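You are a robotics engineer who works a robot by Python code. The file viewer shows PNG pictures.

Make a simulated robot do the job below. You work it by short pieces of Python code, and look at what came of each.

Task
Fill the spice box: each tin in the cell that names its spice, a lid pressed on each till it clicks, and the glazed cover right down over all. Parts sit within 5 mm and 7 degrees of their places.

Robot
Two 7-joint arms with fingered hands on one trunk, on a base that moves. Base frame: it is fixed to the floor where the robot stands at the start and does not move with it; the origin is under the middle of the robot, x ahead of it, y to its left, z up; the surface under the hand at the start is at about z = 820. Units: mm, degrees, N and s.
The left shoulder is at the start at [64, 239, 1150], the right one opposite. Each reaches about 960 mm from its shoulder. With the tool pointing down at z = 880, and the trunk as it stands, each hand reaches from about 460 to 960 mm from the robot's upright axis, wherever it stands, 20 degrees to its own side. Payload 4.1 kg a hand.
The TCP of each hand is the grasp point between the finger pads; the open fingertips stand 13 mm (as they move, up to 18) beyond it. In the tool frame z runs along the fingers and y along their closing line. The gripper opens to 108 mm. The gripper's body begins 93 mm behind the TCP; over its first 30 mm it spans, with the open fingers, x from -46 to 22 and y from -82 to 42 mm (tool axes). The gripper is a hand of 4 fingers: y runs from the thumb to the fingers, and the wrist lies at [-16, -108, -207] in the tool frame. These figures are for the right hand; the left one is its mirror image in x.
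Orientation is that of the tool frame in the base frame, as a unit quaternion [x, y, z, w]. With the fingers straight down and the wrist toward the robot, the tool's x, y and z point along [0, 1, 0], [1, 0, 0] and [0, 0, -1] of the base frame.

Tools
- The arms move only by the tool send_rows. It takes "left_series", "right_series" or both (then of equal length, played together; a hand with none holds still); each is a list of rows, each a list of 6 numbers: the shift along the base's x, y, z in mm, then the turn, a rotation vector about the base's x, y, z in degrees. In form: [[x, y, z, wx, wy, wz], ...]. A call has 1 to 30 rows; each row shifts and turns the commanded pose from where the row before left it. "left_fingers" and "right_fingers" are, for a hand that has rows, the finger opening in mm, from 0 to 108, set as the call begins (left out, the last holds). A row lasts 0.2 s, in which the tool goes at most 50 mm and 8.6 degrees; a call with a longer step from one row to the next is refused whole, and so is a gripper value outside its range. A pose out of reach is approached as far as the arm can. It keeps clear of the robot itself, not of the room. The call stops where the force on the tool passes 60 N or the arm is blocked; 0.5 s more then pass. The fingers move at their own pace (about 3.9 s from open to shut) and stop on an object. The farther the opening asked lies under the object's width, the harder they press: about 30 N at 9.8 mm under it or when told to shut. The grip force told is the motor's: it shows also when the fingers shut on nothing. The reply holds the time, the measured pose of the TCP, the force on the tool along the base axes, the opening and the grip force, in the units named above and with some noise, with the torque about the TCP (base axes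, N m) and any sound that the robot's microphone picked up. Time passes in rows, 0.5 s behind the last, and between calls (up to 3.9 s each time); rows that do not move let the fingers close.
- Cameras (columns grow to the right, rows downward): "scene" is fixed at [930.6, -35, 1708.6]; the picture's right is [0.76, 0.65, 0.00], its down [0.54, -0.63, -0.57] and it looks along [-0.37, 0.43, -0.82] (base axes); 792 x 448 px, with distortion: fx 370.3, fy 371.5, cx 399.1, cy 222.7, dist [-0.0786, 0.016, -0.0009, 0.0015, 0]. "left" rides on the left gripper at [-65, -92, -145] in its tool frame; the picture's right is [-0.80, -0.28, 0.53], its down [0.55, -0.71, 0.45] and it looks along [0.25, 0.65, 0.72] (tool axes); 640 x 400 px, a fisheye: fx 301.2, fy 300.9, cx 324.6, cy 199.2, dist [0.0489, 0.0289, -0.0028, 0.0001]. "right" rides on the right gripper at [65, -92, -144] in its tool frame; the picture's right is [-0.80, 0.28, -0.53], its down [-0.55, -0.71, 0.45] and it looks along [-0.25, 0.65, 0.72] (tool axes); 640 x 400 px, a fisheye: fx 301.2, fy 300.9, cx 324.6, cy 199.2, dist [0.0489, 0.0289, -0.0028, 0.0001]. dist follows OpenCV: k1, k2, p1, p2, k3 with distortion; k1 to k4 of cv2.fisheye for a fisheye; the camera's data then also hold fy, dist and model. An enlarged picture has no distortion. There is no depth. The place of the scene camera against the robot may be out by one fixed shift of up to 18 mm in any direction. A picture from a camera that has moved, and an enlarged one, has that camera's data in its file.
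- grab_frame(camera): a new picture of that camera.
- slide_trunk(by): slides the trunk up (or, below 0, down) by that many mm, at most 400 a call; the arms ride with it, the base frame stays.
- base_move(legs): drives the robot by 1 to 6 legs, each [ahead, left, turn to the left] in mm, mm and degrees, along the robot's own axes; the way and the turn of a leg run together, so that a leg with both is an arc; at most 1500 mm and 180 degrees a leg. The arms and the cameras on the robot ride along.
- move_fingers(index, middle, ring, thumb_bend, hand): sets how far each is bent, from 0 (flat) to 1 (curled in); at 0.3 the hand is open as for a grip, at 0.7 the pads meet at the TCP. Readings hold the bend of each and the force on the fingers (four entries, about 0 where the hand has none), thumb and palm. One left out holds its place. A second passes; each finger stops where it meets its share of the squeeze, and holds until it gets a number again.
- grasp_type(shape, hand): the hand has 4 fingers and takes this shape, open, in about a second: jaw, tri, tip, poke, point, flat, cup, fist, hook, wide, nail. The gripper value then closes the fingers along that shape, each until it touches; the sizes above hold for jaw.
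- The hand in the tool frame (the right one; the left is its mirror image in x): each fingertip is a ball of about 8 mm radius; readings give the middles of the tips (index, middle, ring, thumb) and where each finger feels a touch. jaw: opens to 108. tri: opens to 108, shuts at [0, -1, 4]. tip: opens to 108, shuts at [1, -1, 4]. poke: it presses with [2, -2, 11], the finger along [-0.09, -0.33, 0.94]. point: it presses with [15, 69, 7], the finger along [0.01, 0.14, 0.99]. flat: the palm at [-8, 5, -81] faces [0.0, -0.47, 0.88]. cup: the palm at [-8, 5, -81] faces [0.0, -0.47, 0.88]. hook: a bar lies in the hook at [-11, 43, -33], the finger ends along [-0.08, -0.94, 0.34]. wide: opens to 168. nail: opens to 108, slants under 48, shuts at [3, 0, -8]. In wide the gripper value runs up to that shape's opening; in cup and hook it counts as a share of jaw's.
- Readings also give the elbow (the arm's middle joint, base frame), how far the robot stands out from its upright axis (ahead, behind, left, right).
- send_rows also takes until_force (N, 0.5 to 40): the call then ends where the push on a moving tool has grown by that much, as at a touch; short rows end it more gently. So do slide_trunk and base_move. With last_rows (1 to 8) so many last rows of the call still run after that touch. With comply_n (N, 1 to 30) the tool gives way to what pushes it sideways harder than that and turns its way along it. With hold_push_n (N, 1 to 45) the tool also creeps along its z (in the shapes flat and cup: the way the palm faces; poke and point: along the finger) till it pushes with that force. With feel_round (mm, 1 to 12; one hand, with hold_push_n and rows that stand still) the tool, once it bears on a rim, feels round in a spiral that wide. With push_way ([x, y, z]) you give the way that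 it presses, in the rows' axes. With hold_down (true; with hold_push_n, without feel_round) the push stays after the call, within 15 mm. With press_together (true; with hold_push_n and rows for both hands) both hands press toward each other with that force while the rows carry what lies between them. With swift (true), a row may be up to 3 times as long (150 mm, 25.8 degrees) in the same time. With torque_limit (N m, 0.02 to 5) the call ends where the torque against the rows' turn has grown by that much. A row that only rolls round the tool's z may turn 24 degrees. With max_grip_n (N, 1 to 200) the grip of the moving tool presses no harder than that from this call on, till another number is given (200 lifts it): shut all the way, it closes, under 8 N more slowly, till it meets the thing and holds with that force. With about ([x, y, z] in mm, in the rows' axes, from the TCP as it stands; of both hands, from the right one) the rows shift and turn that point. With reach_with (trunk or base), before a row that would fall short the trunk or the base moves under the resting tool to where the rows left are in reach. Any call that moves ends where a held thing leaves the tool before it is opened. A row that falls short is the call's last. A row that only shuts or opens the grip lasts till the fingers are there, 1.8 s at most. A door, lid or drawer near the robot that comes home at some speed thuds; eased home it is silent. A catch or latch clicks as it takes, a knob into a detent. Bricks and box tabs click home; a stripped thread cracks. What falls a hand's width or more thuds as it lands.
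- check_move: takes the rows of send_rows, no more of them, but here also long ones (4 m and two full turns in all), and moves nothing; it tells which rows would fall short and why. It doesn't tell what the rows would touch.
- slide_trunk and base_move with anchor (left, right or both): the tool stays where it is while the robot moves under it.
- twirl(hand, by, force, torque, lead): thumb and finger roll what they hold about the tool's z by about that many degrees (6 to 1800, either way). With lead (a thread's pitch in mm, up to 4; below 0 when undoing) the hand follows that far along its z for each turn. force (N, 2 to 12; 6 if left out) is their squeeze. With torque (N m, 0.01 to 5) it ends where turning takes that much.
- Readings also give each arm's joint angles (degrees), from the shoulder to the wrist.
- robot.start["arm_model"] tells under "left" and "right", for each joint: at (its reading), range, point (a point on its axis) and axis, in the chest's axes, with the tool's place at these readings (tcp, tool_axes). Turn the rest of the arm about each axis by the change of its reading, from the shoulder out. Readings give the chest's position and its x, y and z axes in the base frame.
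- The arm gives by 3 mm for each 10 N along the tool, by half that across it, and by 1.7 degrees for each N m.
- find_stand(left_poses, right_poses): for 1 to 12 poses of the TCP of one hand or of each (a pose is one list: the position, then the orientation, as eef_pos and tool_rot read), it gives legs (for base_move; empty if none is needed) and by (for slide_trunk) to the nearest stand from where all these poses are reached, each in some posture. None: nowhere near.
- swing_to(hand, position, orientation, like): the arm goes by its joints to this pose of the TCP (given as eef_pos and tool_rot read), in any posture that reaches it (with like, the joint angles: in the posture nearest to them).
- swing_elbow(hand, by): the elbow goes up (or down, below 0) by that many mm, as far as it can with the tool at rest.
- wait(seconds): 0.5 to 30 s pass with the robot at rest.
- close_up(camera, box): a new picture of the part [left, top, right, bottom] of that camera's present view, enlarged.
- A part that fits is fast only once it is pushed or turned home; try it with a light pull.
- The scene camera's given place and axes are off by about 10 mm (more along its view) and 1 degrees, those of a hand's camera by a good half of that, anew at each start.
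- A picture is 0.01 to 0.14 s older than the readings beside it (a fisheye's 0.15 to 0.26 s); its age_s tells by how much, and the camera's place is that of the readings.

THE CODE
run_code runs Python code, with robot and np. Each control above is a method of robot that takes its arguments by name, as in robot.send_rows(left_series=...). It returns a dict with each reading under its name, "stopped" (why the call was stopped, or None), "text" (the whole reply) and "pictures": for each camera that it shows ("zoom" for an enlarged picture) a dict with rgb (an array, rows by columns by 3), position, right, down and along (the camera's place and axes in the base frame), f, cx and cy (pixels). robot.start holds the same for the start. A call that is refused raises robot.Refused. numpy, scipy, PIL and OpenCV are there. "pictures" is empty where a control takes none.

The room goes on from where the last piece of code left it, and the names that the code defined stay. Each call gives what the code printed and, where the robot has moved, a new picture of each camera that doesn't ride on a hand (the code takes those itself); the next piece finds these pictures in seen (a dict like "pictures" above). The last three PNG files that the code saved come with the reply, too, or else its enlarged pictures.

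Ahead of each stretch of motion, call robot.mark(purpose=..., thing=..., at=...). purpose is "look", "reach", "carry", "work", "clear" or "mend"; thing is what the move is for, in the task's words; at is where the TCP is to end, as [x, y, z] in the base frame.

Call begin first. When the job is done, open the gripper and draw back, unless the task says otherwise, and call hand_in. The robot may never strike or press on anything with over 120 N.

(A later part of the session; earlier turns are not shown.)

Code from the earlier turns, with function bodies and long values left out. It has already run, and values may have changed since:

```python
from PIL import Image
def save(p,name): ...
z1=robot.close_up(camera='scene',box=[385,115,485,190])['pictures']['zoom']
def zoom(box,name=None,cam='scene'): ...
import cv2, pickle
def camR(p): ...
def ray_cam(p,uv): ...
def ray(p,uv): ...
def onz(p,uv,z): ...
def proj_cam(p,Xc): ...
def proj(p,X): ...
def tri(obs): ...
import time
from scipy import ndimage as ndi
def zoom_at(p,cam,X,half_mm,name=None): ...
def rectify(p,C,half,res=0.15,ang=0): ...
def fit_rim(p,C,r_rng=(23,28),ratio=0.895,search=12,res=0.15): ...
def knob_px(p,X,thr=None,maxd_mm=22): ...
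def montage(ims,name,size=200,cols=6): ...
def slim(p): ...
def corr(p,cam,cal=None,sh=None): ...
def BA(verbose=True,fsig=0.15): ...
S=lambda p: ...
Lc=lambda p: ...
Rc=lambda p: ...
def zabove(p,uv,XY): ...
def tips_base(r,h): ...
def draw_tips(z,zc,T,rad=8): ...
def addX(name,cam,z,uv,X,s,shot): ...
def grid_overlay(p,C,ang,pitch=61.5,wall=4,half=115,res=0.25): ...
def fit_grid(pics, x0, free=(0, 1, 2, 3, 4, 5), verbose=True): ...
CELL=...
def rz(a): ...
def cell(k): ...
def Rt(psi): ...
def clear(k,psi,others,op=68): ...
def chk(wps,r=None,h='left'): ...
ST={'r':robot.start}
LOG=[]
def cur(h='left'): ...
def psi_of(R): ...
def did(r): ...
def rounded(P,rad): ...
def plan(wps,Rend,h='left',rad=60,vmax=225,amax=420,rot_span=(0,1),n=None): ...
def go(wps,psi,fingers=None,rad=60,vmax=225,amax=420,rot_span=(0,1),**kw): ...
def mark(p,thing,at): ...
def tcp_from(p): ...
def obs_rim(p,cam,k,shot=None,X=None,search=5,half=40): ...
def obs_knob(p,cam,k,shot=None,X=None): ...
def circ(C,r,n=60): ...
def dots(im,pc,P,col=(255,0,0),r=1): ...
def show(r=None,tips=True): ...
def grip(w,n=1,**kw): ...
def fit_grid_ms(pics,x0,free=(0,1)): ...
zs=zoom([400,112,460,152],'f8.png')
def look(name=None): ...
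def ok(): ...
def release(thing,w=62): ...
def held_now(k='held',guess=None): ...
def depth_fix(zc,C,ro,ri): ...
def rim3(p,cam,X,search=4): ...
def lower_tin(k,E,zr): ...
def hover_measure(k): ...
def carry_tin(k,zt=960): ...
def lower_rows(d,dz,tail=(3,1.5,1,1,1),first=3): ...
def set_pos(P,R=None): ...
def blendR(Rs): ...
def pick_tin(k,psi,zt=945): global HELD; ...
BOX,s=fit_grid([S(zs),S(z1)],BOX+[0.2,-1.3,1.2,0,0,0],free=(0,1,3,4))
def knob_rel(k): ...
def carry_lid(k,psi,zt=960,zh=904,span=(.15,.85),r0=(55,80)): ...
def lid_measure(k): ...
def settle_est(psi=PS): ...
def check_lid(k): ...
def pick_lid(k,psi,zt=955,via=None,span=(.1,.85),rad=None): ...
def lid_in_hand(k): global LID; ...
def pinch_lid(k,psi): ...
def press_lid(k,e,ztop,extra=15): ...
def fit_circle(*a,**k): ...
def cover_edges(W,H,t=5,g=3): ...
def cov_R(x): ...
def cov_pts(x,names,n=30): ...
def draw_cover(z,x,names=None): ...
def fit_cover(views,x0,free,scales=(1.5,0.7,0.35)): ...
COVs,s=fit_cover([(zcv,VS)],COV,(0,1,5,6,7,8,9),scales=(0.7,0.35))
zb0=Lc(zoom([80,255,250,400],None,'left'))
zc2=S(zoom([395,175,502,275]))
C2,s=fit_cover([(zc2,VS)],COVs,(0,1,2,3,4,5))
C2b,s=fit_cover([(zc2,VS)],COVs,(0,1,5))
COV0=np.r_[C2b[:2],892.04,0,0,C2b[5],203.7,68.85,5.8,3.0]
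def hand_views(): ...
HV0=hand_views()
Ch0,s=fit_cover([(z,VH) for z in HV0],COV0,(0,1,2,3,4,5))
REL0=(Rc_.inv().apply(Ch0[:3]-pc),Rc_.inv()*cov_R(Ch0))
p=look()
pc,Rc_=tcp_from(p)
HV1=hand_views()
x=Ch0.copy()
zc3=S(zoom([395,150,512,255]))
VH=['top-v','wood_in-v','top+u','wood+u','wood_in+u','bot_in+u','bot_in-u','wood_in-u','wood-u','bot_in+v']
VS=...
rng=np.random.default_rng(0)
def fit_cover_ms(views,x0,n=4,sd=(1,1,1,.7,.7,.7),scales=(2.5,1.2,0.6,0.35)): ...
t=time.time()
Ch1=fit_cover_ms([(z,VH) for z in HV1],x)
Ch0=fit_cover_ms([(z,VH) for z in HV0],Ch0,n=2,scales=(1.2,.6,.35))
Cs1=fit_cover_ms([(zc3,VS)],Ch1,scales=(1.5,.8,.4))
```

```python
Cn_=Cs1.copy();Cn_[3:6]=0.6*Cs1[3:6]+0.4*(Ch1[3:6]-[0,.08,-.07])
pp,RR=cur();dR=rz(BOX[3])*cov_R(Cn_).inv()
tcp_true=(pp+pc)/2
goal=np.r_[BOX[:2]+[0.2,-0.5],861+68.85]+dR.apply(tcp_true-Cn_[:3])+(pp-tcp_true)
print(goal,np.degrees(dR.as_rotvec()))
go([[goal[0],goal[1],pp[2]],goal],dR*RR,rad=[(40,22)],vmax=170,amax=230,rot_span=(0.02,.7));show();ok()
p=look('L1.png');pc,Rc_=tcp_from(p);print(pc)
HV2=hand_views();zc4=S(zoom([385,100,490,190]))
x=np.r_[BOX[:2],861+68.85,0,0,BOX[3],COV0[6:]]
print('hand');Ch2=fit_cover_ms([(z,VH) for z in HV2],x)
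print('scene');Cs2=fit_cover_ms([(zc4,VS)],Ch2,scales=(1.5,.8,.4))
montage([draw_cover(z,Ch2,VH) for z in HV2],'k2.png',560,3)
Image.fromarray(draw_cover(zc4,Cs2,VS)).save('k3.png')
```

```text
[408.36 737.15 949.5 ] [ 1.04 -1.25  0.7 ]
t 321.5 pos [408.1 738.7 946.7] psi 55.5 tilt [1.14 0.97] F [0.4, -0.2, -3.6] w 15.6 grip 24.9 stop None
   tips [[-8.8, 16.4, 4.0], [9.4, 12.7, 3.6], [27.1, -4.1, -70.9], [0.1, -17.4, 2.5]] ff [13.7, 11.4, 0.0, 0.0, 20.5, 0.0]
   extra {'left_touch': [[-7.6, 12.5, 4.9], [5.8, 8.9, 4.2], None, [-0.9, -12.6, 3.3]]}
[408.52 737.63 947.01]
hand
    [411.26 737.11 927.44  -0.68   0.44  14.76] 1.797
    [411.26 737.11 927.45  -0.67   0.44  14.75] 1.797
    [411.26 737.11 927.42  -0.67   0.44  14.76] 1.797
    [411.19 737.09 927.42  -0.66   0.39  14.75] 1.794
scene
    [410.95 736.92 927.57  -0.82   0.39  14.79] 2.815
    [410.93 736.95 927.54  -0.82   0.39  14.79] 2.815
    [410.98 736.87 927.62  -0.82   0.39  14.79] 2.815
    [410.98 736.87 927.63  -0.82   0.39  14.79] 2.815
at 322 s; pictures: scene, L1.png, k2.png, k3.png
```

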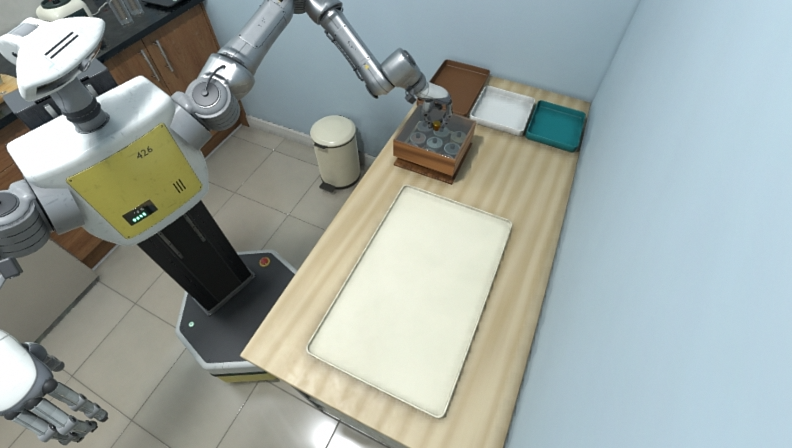

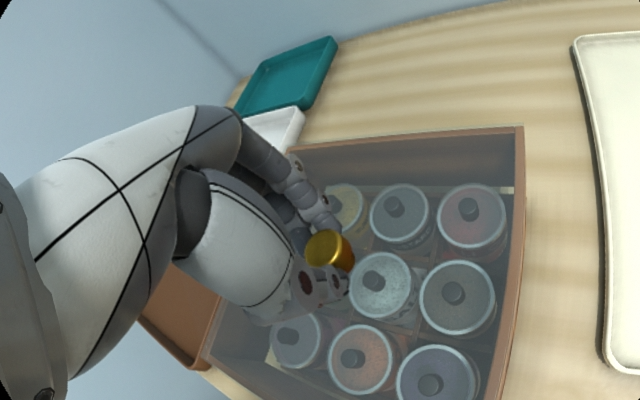

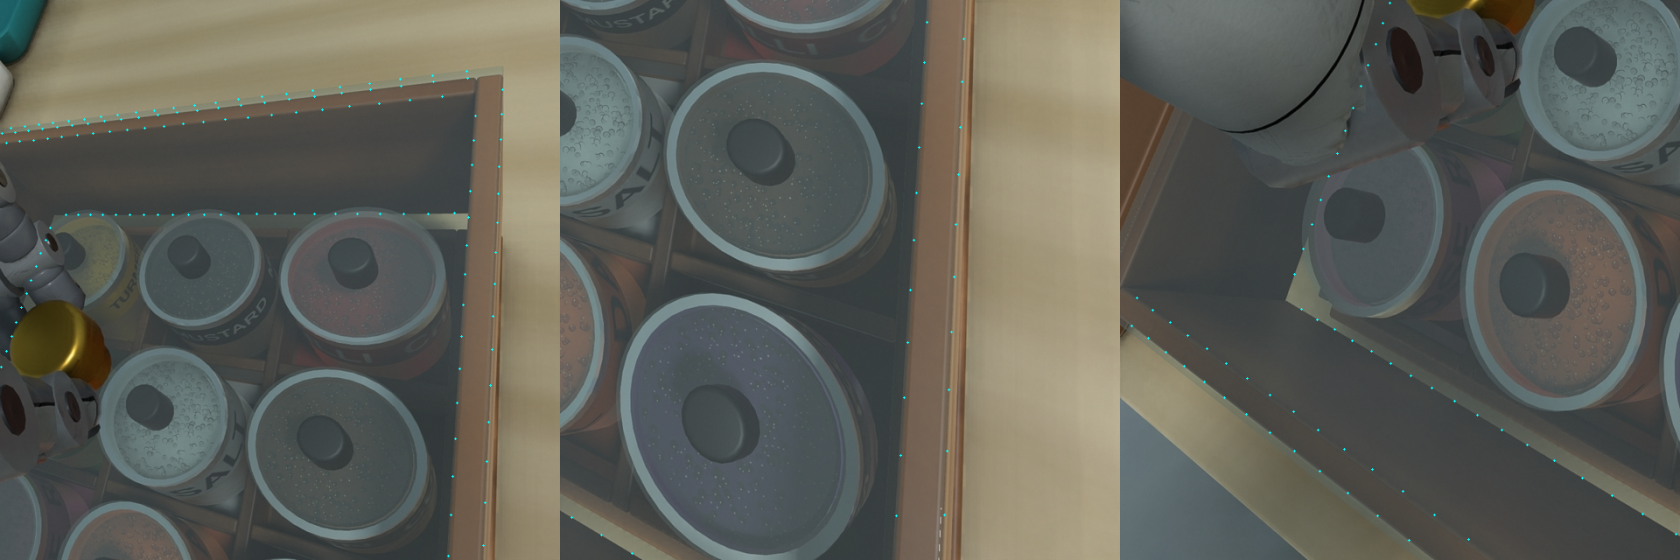

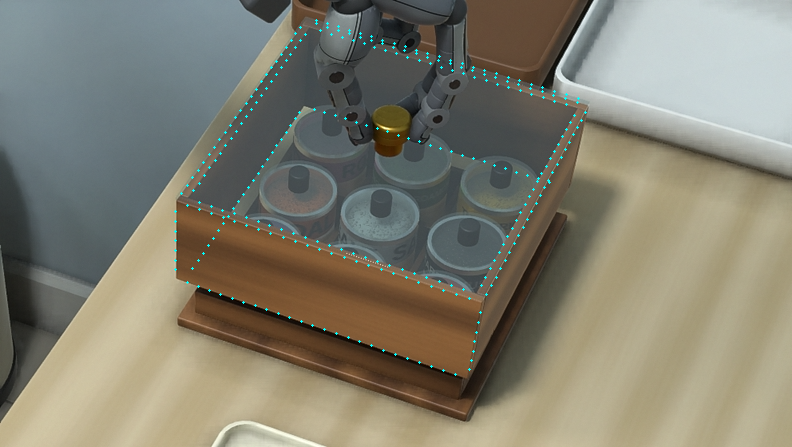

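```python
def shift_between(pa,pb,C,half=14,res=0.1):
    a=cv2.cvtColor(rectify(pa,C,half,res),cv2.COLOR_RGB2GRAY).astype(np.float32);b=cv2.cvtColor(rectify(pb,C,half+3,res),cv2.COLOR_RGB2GRAY).astype(np.float32)
    g=lambda i:ndi.gaussian_gradient_magnitude(np.log(i+10),4)
    m=cv2.matchTemplate(g(b),g(a),cv2.TM_CCOEFF_NORMED);j,i=np.unravel_index(m.argmax(),m.shape);c=(m.shape[0]-1)/2
    return np.array([(i-c)*res,-(j-c)*res]),m.max()
vis=[]
for uv in ((-1,-1),(1,-1),(1,1)):
    C=np.r_[BOX[:2],826]+rz(BOX[3]).apply([uv[0]*105,uv[1]*105,0])
    print(uv,shift_between(S(z1),zc4,C),shift_between(S(zs),zc4,C))
    vis+=[rectify(S(zs),C,20,.1),rectify(zc4,C,20,.1)]
C=onz(zc4,(565,100),825)[0];print('white tray corner',shift_between(S(zs),zc4,C,25))
montage(vis,'m1.png',250,6)
for k in ('salt','cumin','kokum','dal','chilli','mustard'): obs_rim(ST['pic'],'left','b_'+k)
Image.open('m1.png').save('m1.png')
for nm,x in (('hand',Ch2),('scene',Cs2)): print(nm,'bottom centre',x[:3]+cov_R(x).apply([0,0,-68.85]),BOX)
```

```text
(-1, -1) (array([ 0.3, -0.4]), np.float32(0.9827284)) (array([-2.9, -3. ]), np.float32(0.35176077))
(1, -1) (array([ 0.4, -0.3]), np.float32(0.91342765)) (array([3., 3.]), np.float32(0.13342695))
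(1, 1) (array([ 1.2, -0.2]), np.float32(0.6209247)) (array([-3.,  3.]), np.float32(0.17543498))
white tray corner (array([ 0.8, -3. ]), np.float32(-0.07255348))
  rim left b_salt [411.12 735.16 873.46] d [ 0.6  -0.58] r 25.93 23.38 s 7.3
  rim left b_cumin [427.38 677.75 873.46] d [1.05 0.42] r 25.94 23.37 s 10.1
  rim left b_kokum [369.27 663.02 873.46] d [-0.19 -0.59] r 25.95 23.39 s 9.5
  rim left b_dal [354.98 718.82 873.46] d [ 1.51 -0.07] r 25.93 23.37 s 9.0
  rim left b_chilli [486.87 692.38 873.46] d [ 0.05 -0.06] r 25.92 23.37 s 7.9
  rim left b_mustard [471.07 750.06 873.46] d [ 1.36 -1.45] r 25.91 23.36 s 7.8
hand bottom centre [410.73 736.3  858.6 ] [411.64 736.56 847.04  15.15  60.95   4.88]
scene bottom centre [410.47 735.94 858.73] [411.64 736.56 847.04  15.15  60.95   4.88]
at 322 s; pictures: m1.png
```

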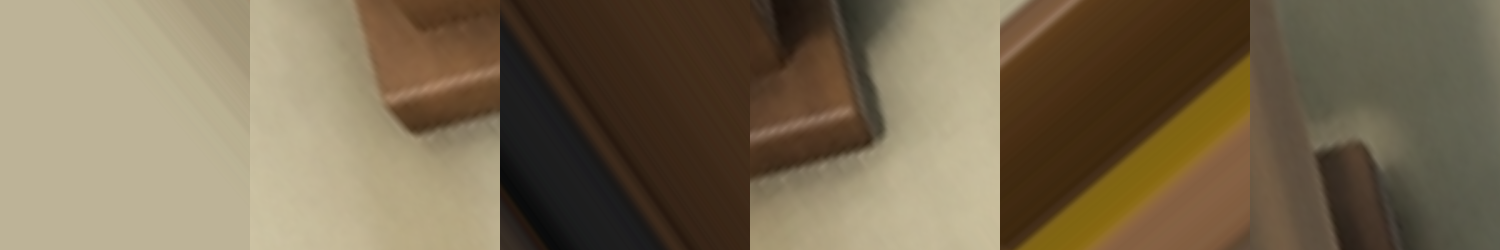

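```python
rows=lower_rows([0.8,-1.2],35.5,first=2)
for i,f in ((0,.75),(1,.25)): rows[i][3:]=[0.8*f,-0.45*f,0.42*f]
z0=cur()[0][2]
did(robot.send_rows(left_series=rows,until_force=5));show();print(z0-cur()[0][2],ST['r']['left_ft_torque'])
p=look();pc,Rc_=tcp_from(p);print(pc)
zc5=S(zoom([385,105,490,190]))
x=np.r_[412,736,927.5-(z0-cur()[0][2]),0,0,BOX[3],COV0[6:]]
print('scene');Cs3=fit_cover_ms([(zc5,VS)],x,scales=(1.5,.8,.4))
save(zc5,'k2.png');Image.fromarray(draw_cover(zc5,Cs3,VS)).save('k3.png')
```

```text
t 324.4 pos [409.2 736.2 915.8] psi 56.0 tilt [1.87 1.82] F [1.2, 0.8, -0.6] w 15.9 grip 25.1 stop stopped in row 12 (left hand): the force on the tool changed by as much as was asked; the commanded pose now lies on the row's line, as far along as the tool got
   tips [[-8.8, 16.4, 4.0], [9.4, 12.7, 3.6], [27.1, -4.1, -70.9], [0.1, -17.4, 2.5]] ff [14.5, 10.6, 0.0, 0.0, 20.3, 0.0]
   extra {'left_touch': [[-8.0, 12.9, 5.2], [5.9, 8.4, 4.0], None, [-0.8, -12.1, 3.0]], 'stopped in row 12 (left hand)': "the force on the tool changed by as much as was asked; the commanded pose now lies on the row's line, as far along as the tool got"}
30.90000000000009 [0.03, 0.0, 0.0]
[409.74 735.52 916.17]
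scene
    [412.06 736.   895.83   0.11   0.11  15.34] 2.328
    [412.07 735.99 895.84   0.1    0.11  15.34] 2.328
    [412.07 735.99 895.84   0.11   0.11  15.34] 2.328
    [412.06 736.   895.82   0.11   0.11  15.34] 2.328
at 324 s; pictures: scene, k2.png, k3.png
```

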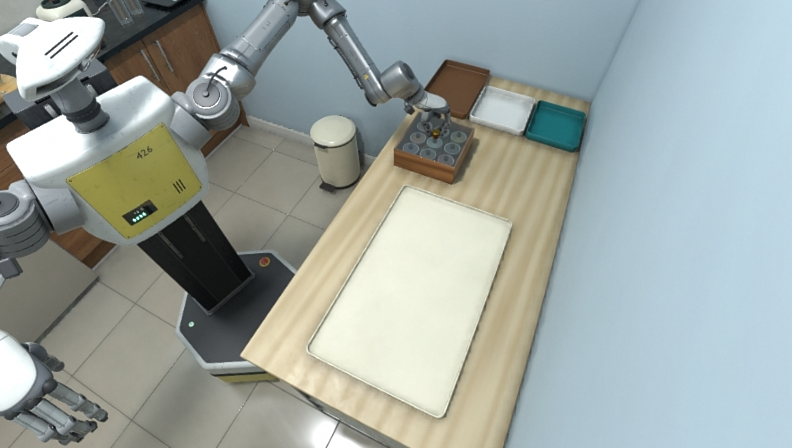

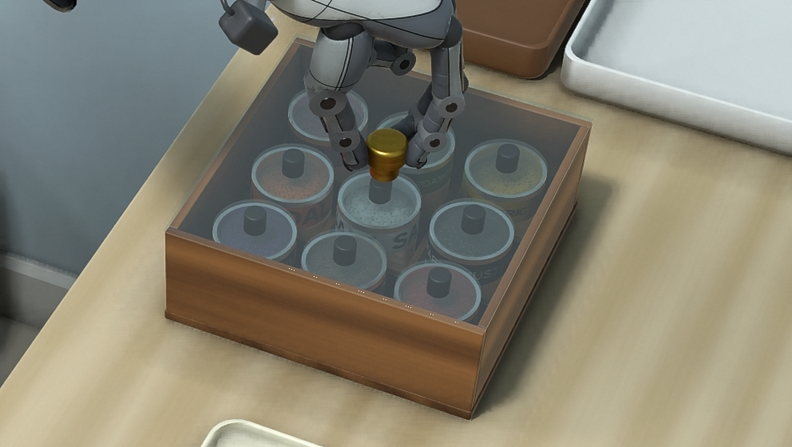

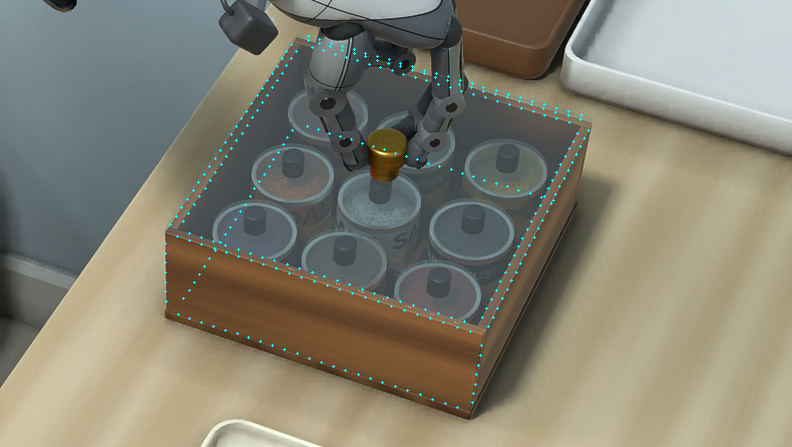

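```python
pp,RR=cur();end=[pp[0]-50,pp[1]-60,1080]
mark('clear','glazed cover',end)
grip(42);show(tips=False)
go([[pp[0],pp[1],985],end],55,fingers=80,rad=[(30,50)]);show(tips=False)
zc6=S(zoom([385,105,490,190],'k1.png'))
Cs4=fit_cover_ms([(zc6,VS)],Cs3,n=2,scales=(1.5,.8,.4))
zoom([388,152,470,186],'k2.png')
montage([check_lid(k) for k in CELL],'chk.png',300,3)
print([(l['time'],l['heard']) for l in LOG if l.get('heard')])
```

```text
t 325.9 pos [408.3 736.3 916. ] psi 55.9 tilt [1.78 1.49] F [0.4, 0.4, -0.3] w 40.7 grip 0.1 stop None
   extra {'left_mean force': [0.56, 0.56, 0.07], 'right_mean force': [0.0, 0.18, -0.02]}
t 327.8 pos [ 360.   674.4 1080.9] psi 55.0 tilt [0.17 0.55] F [0.7, -0.3, 0.8] w 80.5 grip 0.0 stop None
    [412.14 735.67 896.06   0.02   0.06  15.37] 2.378
    [412.19 735.59 896.14   0.02   0.06  15.37] 2.378
   rose rim shift [-0.28 -1.4 ] from cell [-0.13 -0.79]
   cardamom rim shift [-0.07 -1.46] from cell [-0.34 -1.79]
   turmeric rim shift [ 0.6 -1.7] from cell [ 1.34 -2.13]
   dal rim shift [ 1.5 -0.3] from cell [ 2.16 -2.05]
   salt rim shift [ 0.76 -0.76] from cell [-0.37 -1.58]
   mustard rim shift [ 1.73 -1.68] from cell [ 0.97 -2.67]
   kokum rim shift [-0.14 -0.97] from cell [0.59 0.84]
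   cumin rim shift [1.26 0.04] from cell [ 0.03 -0.36]
   chilli rim shift [ 0.48 -0.49] from cell [ 0.9  -1.71]
[(166.5, 'snap'), (186.7, 'snap'), (205.2, 'snap'), (225.3, 'snap'), (244.2, 'snap'), (263.7, 'snap'), (280.8, 'snap'), (294.2, 'snap'), (307.1, 'snap')]
at 328 s; pictures: scene, k1.png, k2.png, chk.png
```

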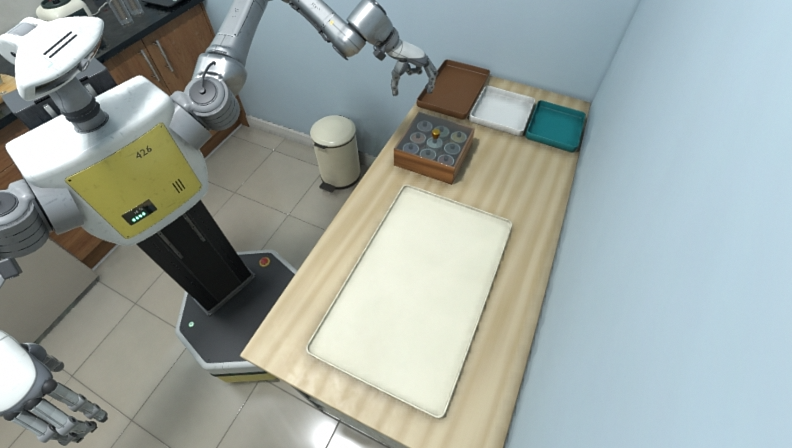

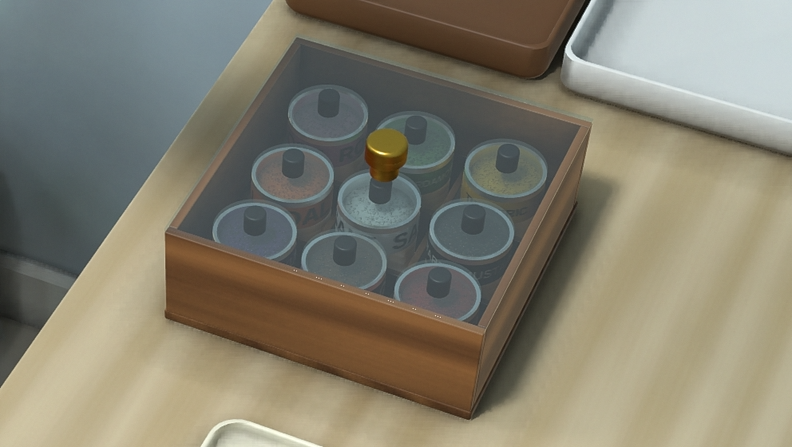

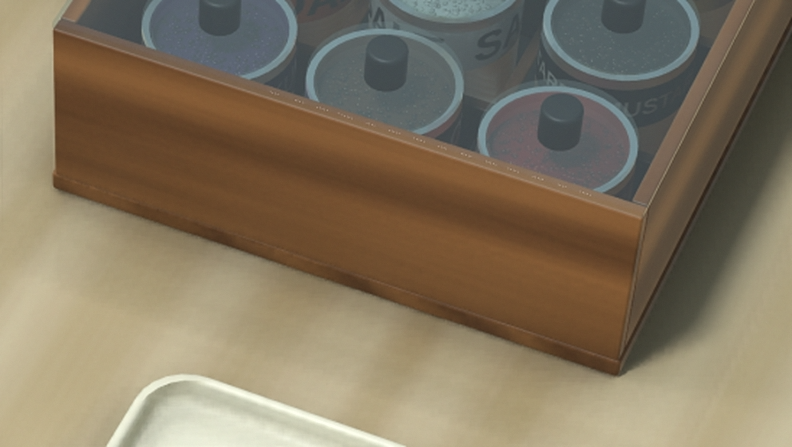

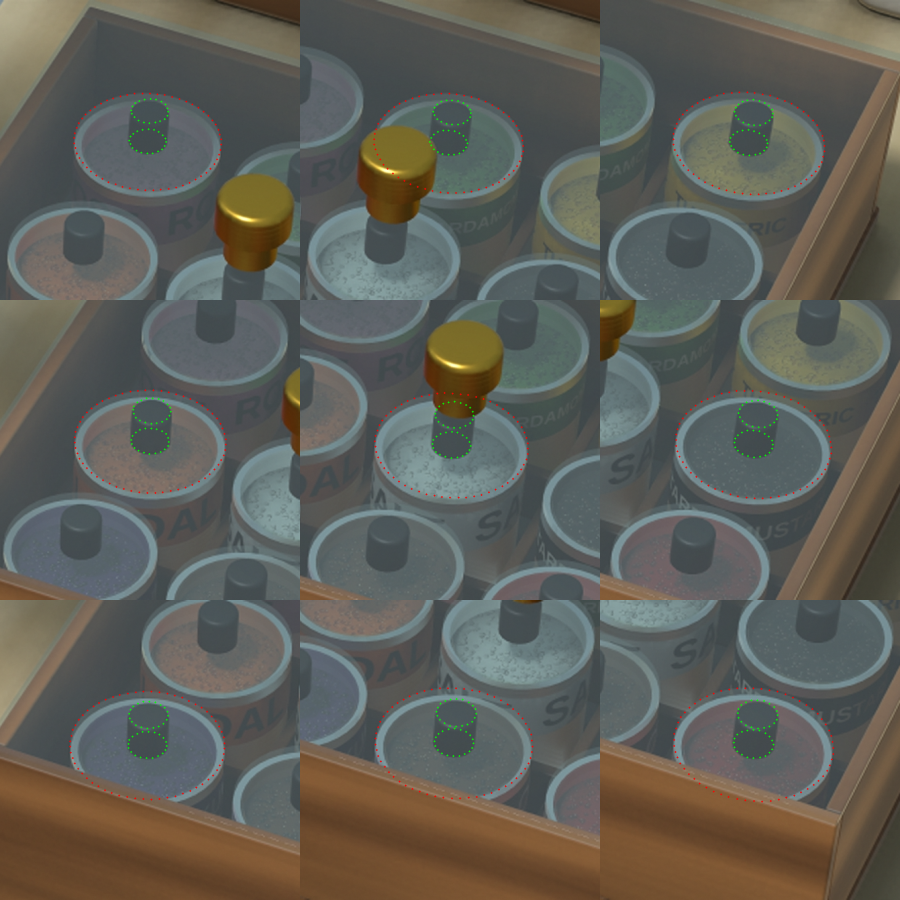

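Request:
hand_in()

```text
Handed in.
```

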